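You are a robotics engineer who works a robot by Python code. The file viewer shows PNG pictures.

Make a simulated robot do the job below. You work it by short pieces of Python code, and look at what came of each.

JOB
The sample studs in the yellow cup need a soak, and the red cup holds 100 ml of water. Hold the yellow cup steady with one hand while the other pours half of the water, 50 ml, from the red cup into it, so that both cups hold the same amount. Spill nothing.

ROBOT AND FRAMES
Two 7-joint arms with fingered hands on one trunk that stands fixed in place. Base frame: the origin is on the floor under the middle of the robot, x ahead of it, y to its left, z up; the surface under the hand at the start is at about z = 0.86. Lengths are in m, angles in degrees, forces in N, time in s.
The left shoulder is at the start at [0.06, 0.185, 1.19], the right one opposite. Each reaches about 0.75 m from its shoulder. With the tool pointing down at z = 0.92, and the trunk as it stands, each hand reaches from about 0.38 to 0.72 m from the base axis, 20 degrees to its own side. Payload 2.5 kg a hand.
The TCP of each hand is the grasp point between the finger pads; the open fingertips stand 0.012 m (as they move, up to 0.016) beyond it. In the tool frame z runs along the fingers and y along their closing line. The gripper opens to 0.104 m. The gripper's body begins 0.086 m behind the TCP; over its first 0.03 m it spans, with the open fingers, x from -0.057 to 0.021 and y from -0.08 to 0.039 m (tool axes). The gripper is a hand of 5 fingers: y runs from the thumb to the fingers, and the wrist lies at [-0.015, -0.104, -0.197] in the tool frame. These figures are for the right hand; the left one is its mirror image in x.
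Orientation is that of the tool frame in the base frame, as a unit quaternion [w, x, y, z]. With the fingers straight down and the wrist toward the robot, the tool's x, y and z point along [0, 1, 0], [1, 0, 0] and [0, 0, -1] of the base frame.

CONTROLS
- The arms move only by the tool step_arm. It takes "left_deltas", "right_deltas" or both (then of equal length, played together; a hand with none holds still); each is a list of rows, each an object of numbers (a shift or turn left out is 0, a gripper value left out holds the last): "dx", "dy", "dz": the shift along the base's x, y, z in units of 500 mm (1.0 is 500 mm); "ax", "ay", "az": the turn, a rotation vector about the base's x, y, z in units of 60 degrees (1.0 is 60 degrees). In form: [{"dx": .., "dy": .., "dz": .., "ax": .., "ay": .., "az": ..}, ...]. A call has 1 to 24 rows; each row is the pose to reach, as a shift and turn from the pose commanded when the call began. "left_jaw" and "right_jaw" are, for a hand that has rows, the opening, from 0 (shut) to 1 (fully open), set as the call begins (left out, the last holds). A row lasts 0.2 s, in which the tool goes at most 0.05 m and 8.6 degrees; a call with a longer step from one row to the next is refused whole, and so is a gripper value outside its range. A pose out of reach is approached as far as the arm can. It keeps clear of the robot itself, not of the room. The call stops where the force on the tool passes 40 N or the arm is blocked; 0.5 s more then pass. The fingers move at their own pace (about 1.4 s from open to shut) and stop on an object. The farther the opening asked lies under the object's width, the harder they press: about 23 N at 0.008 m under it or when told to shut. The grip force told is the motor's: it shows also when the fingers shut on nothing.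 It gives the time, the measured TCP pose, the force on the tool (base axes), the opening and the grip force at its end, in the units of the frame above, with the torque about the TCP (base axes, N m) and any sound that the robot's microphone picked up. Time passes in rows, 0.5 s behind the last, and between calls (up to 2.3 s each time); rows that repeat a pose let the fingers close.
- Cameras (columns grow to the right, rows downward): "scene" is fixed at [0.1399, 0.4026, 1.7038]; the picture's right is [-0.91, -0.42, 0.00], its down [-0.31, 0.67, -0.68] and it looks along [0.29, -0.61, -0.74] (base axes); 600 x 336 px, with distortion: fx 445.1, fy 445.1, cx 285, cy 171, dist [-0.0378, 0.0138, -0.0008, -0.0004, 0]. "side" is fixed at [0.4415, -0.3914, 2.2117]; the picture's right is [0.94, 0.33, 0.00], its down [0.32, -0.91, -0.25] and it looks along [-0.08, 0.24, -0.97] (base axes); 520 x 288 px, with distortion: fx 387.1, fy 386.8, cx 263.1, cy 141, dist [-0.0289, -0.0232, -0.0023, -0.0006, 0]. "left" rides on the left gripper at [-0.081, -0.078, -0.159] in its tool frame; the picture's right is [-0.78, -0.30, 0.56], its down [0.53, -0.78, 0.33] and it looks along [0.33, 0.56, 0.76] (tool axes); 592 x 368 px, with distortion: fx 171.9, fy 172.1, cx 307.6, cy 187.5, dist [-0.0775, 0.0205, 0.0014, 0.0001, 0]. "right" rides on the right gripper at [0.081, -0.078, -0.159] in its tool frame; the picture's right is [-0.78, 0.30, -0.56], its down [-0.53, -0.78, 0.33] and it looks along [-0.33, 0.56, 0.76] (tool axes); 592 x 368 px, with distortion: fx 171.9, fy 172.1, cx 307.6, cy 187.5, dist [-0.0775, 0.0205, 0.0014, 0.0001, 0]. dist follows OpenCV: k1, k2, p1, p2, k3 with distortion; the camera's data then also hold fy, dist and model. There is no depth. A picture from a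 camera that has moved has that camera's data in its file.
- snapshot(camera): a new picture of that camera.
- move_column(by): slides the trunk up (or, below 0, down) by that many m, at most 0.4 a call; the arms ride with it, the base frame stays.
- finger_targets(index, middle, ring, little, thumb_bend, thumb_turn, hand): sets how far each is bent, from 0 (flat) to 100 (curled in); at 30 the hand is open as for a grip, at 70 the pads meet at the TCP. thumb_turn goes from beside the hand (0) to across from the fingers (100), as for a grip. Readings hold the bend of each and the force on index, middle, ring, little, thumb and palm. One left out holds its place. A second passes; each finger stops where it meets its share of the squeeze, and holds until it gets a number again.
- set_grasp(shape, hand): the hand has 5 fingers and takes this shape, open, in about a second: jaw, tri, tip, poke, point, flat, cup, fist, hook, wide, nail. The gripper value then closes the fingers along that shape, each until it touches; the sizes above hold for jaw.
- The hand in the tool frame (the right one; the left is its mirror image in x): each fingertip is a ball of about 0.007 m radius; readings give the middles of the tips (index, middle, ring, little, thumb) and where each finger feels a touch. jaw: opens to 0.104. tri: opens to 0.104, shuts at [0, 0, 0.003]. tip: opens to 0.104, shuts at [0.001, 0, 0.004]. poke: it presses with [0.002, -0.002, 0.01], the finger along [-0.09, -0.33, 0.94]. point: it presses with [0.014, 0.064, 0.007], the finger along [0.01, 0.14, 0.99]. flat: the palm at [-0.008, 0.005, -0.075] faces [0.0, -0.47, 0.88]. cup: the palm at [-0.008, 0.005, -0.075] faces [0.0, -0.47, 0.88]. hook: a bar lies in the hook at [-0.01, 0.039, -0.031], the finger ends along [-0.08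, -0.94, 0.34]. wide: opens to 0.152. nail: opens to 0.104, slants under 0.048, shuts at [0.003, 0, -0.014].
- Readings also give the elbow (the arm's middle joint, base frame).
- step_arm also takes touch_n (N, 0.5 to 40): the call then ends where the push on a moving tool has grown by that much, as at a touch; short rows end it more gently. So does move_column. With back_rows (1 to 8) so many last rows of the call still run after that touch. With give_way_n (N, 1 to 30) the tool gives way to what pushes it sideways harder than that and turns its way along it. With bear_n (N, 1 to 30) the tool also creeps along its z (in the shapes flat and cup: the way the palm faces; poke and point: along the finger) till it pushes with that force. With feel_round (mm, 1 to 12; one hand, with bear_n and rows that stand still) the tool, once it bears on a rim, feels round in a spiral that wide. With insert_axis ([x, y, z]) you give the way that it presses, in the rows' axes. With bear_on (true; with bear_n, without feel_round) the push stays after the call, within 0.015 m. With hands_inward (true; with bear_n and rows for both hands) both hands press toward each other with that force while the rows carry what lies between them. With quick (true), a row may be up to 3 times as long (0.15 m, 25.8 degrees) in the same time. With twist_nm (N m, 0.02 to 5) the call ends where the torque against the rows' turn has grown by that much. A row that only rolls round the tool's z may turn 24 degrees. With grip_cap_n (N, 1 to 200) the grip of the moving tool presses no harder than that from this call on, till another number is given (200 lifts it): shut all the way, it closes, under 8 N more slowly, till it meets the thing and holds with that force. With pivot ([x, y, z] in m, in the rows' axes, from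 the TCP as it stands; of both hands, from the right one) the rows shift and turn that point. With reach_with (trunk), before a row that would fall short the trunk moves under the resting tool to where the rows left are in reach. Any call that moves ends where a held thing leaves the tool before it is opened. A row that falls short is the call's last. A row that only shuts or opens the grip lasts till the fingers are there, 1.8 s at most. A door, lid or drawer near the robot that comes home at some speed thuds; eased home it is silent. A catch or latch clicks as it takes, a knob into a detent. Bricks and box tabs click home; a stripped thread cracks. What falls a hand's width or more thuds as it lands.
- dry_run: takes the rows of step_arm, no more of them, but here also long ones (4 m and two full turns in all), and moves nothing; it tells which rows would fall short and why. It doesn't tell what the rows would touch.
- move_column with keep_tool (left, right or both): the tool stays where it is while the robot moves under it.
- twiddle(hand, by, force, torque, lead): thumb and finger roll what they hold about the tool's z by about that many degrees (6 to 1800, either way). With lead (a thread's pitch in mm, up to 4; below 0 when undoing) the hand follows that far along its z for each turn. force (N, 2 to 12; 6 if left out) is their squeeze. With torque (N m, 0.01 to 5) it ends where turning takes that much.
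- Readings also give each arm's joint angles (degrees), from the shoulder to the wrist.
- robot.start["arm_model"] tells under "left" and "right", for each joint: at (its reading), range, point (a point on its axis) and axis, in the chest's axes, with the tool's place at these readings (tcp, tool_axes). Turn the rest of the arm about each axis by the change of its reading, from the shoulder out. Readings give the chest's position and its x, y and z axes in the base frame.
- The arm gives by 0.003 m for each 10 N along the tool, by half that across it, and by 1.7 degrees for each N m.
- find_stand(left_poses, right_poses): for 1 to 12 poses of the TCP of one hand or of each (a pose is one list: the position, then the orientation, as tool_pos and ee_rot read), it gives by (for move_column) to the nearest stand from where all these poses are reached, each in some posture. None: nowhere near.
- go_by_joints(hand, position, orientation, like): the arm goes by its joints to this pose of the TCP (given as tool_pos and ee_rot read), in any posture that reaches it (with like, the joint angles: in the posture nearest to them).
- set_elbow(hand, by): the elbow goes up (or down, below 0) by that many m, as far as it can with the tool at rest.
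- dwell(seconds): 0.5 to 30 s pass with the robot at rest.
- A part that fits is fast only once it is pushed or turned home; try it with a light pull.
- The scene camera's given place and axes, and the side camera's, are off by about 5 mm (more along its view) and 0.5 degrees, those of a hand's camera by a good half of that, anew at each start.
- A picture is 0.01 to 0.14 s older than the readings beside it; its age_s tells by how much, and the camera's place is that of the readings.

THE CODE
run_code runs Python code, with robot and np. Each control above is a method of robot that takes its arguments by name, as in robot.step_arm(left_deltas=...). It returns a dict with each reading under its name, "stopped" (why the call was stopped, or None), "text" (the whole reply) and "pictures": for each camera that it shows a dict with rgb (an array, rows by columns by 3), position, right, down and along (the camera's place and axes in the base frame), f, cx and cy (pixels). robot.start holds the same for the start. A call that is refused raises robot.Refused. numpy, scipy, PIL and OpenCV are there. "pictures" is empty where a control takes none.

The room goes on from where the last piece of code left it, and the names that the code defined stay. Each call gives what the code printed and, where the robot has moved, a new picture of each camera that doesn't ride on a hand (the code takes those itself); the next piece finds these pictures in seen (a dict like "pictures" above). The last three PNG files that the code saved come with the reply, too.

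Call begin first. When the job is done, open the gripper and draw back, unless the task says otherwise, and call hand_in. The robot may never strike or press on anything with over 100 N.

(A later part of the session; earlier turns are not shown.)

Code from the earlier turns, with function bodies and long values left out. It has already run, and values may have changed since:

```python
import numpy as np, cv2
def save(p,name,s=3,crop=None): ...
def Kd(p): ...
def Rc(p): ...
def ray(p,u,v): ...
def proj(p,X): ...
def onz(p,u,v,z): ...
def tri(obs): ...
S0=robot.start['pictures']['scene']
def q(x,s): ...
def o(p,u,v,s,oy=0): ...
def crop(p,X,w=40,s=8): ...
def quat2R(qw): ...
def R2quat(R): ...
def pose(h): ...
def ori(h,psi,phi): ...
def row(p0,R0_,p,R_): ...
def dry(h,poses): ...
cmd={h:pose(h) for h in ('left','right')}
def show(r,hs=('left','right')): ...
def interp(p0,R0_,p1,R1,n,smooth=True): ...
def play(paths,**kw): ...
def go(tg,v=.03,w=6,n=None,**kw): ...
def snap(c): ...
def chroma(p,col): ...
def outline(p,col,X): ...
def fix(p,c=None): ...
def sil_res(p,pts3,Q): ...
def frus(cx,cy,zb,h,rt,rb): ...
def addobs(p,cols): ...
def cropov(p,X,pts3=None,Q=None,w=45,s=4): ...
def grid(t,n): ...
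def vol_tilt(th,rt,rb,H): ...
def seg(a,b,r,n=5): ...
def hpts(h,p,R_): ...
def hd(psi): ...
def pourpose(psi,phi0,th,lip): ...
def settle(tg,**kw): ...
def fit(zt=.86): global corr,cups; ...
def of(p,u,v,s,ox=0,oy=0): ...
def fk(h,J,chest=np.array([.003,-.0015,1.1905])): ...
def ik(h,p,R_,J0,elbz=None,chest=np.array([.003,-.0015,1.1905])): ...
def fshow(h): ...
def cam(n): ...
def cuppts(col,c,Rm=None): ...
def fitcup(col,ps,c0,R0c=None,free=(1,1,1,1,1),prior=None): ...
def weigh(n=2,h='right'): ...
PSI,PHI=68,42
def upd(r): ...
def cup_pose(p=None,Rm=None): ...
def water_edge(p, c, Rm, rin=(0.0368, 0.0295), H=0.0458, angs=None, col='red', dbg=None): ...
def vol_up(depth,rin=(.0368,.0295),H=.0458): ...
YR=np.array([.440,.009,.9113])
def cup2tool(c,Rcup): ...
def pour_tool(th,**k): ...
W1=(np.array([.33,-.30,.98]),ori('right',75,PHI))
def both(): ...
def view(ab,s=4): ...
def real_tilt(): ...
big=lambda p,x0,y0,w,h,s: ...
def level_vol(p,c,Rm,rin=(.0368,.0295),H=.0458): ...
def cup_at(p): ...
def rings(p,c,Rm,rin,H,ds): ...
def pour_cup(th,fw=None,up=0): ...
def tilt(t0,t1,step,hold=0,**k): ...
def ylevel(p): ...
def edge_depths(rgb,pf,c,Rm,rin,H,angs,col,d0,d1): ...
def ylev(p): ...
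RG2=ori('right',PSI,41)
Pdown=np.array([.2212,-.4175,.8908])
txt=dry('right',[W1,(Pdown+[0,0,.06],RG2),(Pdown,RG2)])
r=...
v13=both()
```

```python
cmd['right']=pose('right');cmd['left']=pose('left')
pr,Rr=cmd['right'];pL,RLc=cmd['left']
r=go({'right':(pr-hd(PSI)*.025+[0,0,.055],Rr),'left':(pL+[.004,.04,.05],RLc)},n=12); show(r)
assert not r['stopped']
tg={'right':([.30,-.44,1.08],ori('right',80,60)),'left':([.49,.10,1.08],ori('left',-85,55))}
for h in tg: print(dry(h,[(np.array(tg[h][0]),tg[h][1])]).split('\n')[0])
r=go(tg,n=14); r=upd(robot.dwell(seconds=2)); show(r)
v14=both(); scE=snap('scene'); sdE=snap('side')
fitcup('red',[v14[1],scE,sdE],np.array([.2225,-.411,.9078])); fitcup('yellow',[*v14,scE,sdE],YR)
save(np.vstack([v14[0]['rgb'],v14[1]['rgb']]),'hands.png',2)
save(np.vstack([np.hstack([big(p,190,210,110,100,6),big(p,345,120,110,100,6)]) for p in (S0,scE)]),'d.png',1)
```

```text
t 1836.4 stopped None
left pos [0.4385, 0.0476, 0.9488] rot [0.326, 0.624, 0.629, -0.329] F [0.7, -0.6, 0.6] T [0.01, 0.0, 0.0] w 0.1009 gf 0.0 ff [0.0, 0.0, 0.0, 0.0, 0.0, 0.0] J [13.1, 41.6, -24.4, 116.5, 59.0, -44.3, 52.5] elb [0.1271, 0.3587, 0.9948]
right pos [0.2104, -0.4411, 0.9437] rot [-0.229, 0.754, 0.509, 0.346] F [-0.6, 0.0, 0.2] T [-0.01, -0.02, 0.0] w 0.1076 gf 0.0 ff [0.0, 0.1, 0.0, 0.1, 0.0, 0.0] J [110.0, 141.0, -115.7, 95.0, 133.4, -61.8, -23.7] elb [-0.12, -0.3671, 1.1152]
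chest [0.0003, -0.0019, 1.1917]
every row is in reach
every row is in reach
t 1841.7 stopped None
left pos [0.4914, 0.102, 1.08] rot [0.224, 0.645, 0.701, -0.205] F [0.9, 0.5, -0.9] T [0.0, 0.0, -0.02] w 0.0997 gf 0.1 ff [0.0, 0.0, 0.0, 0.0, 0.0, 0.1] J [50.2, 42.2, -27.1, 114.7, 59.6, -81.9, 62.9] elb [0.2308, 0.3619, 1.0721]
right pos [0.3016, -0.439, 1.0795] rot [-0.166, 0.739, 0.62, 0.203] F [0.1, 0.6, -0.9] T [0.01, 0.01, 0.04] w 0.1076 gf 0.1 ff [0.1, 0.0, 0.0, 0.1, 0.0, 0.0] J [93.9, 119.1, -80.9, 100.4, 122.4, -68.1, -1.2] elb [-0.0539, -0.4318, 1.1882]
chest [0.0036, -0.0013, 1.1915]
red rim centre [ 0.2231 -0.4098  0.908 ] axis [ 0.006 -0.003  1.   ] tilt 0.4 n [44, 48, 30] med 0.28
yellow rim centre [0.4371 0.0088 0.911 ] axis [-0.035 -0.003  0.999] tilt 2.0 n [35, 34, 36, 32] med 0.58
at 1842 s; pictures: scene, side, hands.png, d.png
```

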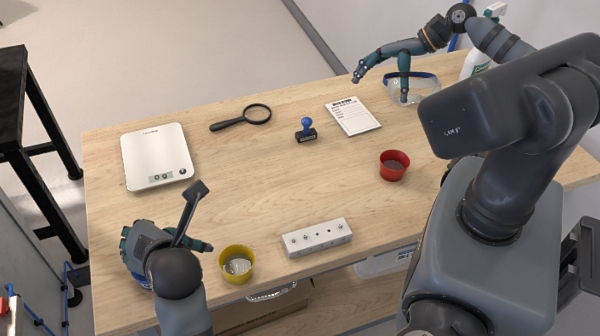

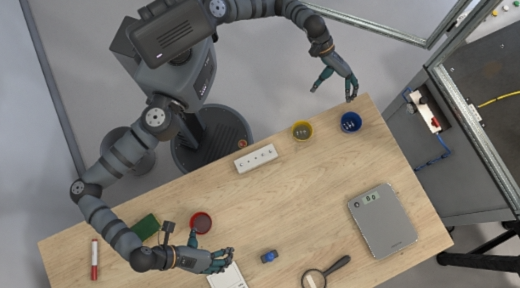

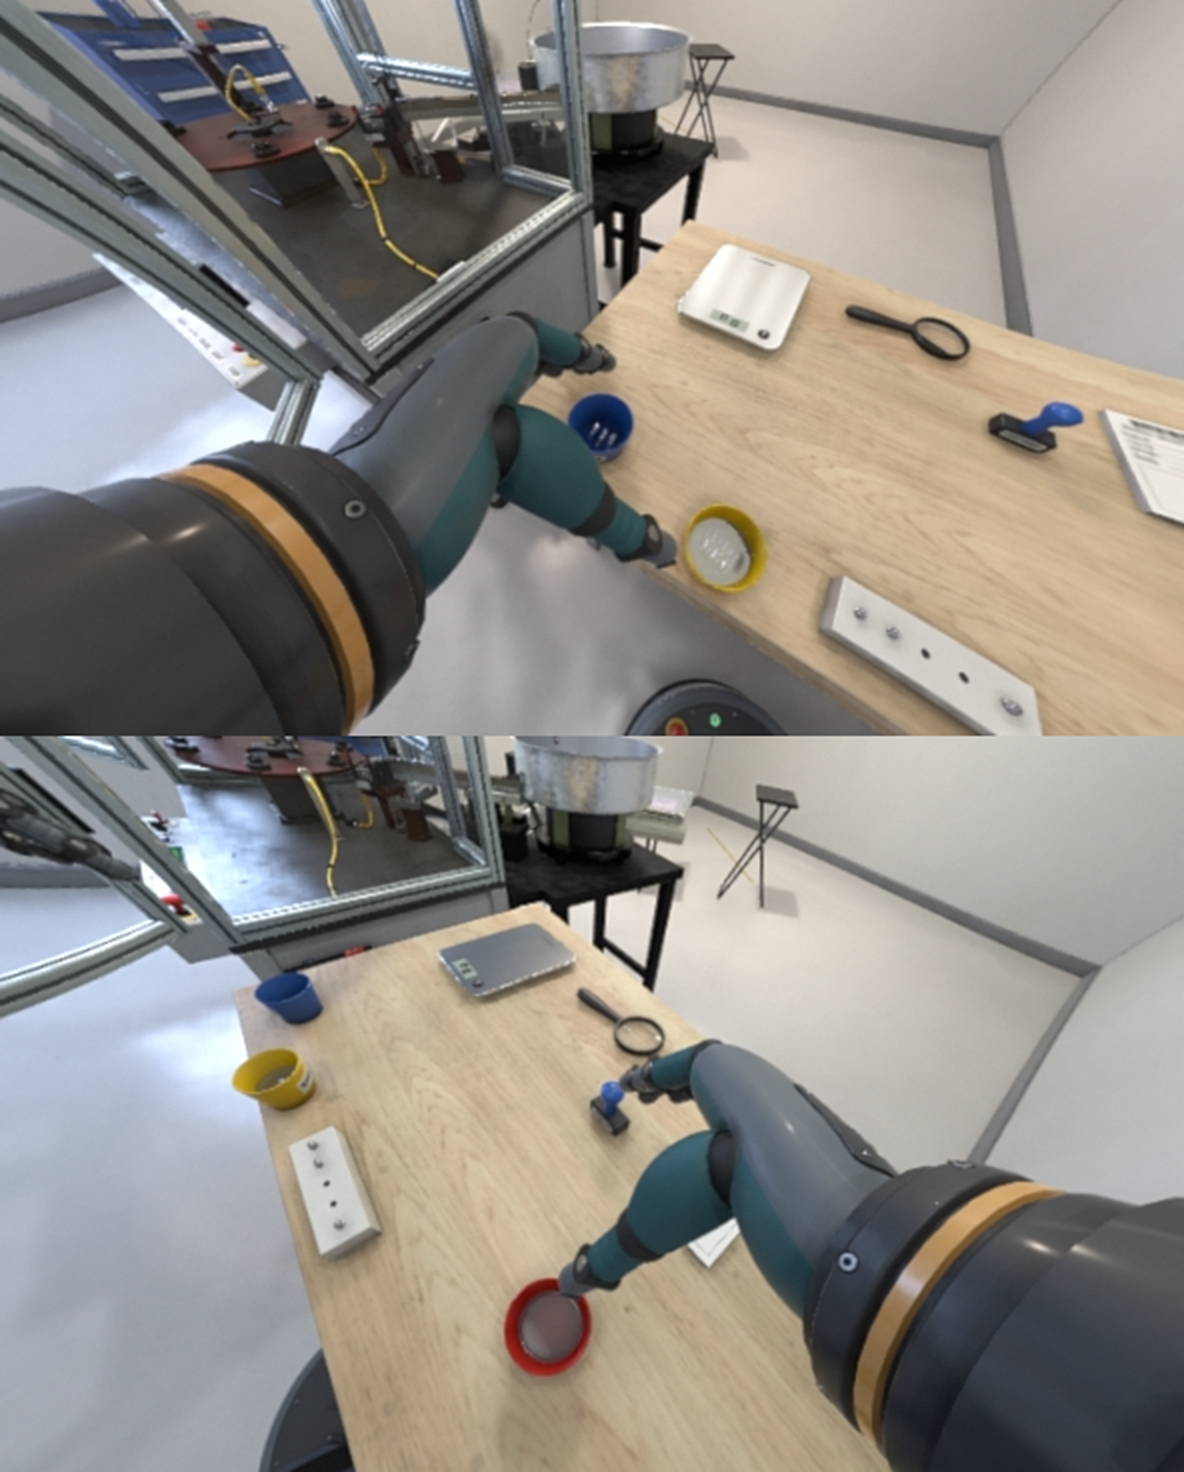

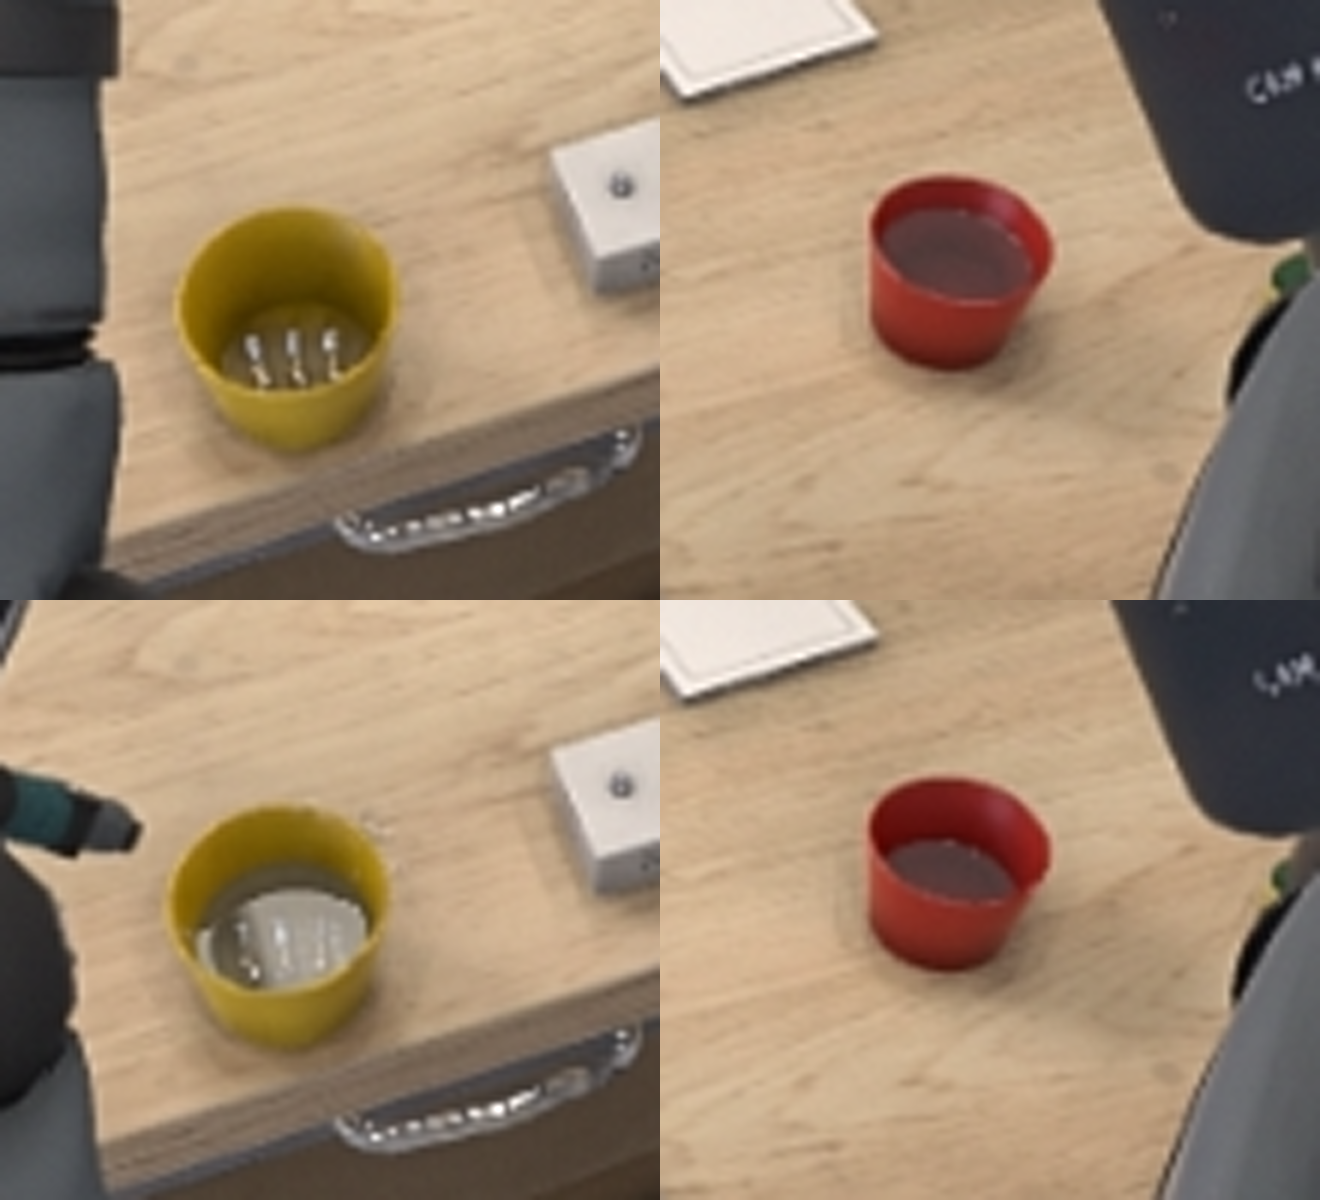

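```python
spot=np.array([.431,-.05,.86])
cmd['left']=pose('left')
r=go({'left':([.505,.0,.965],ori('left',-90,75))},n=16); a1=snap('left'); show(r,['left'])
r=go({'left':([.52,-.07,.94],ori('left',-100,80))},n=10); a2=snap('left'); show(r,['left'])
sc=snap('scene')
save(grid([cropov(a1,spot,None,None,45,8),cropov(a2,spot,None,None,45,8),cropov(scE,spot,None,None,24,15),cropov(fix(S0,np.zeros(6)),spot,None,None,24,15)],2),'c.png',1)
r=go({'left':([.52,-.03,1.0],ori('left',-95,75))},n=8)
```

```text
t 1845.4 stopped None
left pos [0.5037, -0.0014, 0.9652] rot [0.09, 0.702, 0.701, -0.088] F [-1.1, -0.2, 0.4] T [0.0, -0.04, -0.02] w 0.0979 gf 0.0 ff [0.0, 0.0, 0.0, 0.0, 0.0, 0.0] J [54.4, 21.2, -53.3, 102.9, 32.4, -85.7, 63.2] elb [0.2783, 0.268, 1.0496]
chest [0.0026, -0.0032, 1.1921]
t 1847.8 stopped None
left pos [0.5182, -0.0726, 0.9396] rot [0.055, 0.763, 0.641, -0.063] F [-0.4, 0.7, 0.6] T [-0.03, 0.0, 0.02] w 0.0964 gf 0.1 ff [0.0, 0.1, 0.0, 0.0, 0.0, 0.0] J [58.3, 8.2, -59.5, 86.1, 30.7, -79.3, 54.4] elb [0.2942, 0.2075, 1.0599]
chest [0.0041, -0.0038, 1.1917]
at 1850 s; pictures: scene, side, c.png
```

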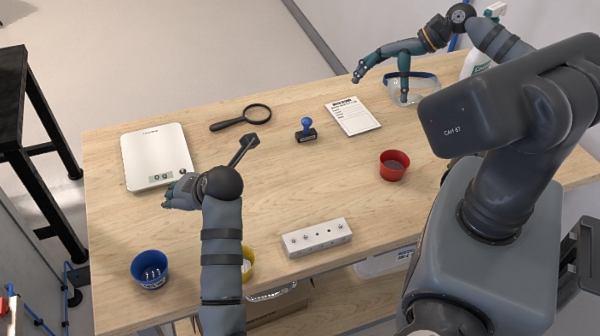

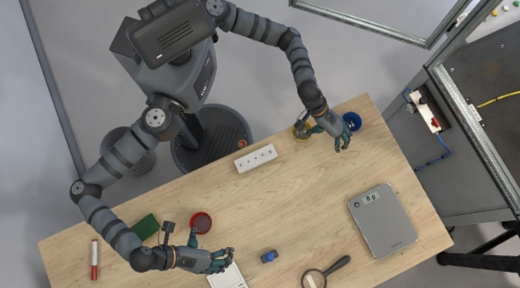

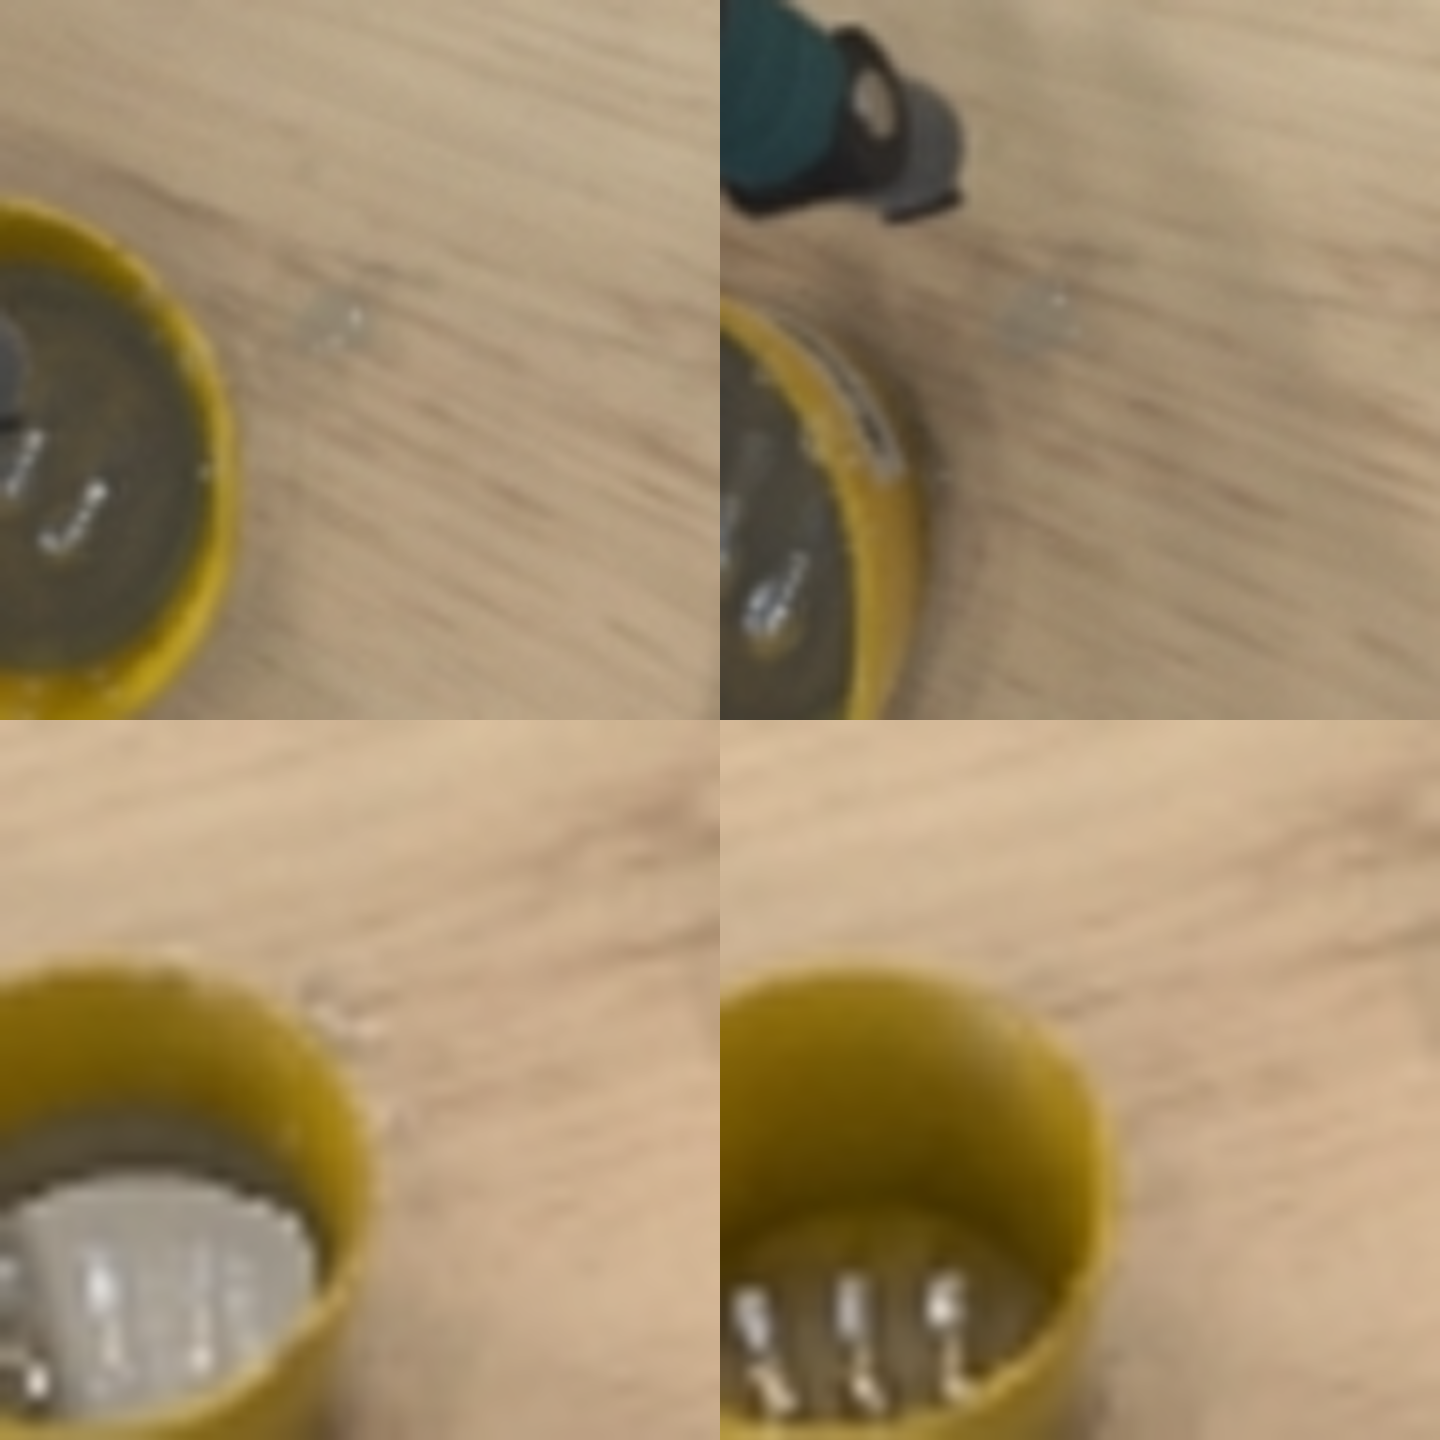

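```python
cmd['left']=pose('left')
r=go({'left':([.51,.06,1.12],ori('left',-90,75))},n=12); r=upd(robot.dwell(seconds=2)); show(r)
```

```text
t 1854.7 stopped None
left pos [0.5103, 0.0602, 1.1207] rot [0.094, 0.701, 0.701, -0.092] F [-0.1, -0.6, -0.5] T [0.02, 0.01, 0.0] w 0.0969 gf 0.0 ff [0.1, 0.1, 0.1, 0.0, 0.0, 0.0] J [72.5, 24.7, -39.1, 100.8, 50.8, -102.3, 55.1] elb [0.303, 0.2825, 1.1324]
right pos [0.3016, -0.439, 1.0795] rot [-0.166, 0.739, 0.62, 0.203] F [0.1, 0.0, 0.3] T [-0.01, 0.0, -0.04] w 0.1075 gf 0.0 ff [0.0, 0.0, 0.1, 0.0, 0.0, 0.0] J [93.9, 119.2, -80.7, 100.5, 122.4, -68.1, -1.1] elb [-0.0525, -0.429, 1.1875]
chest [0.0031, -0.0017, 1.1925]
at 1855 s; pictures: scene, side
```

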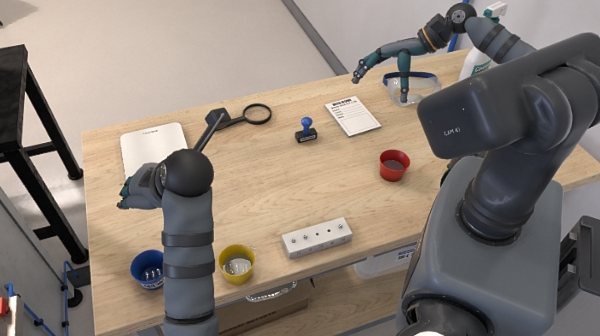

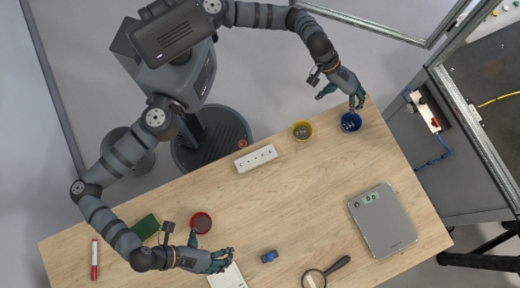

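Request:
hand_in()

```text
Handed in.
```

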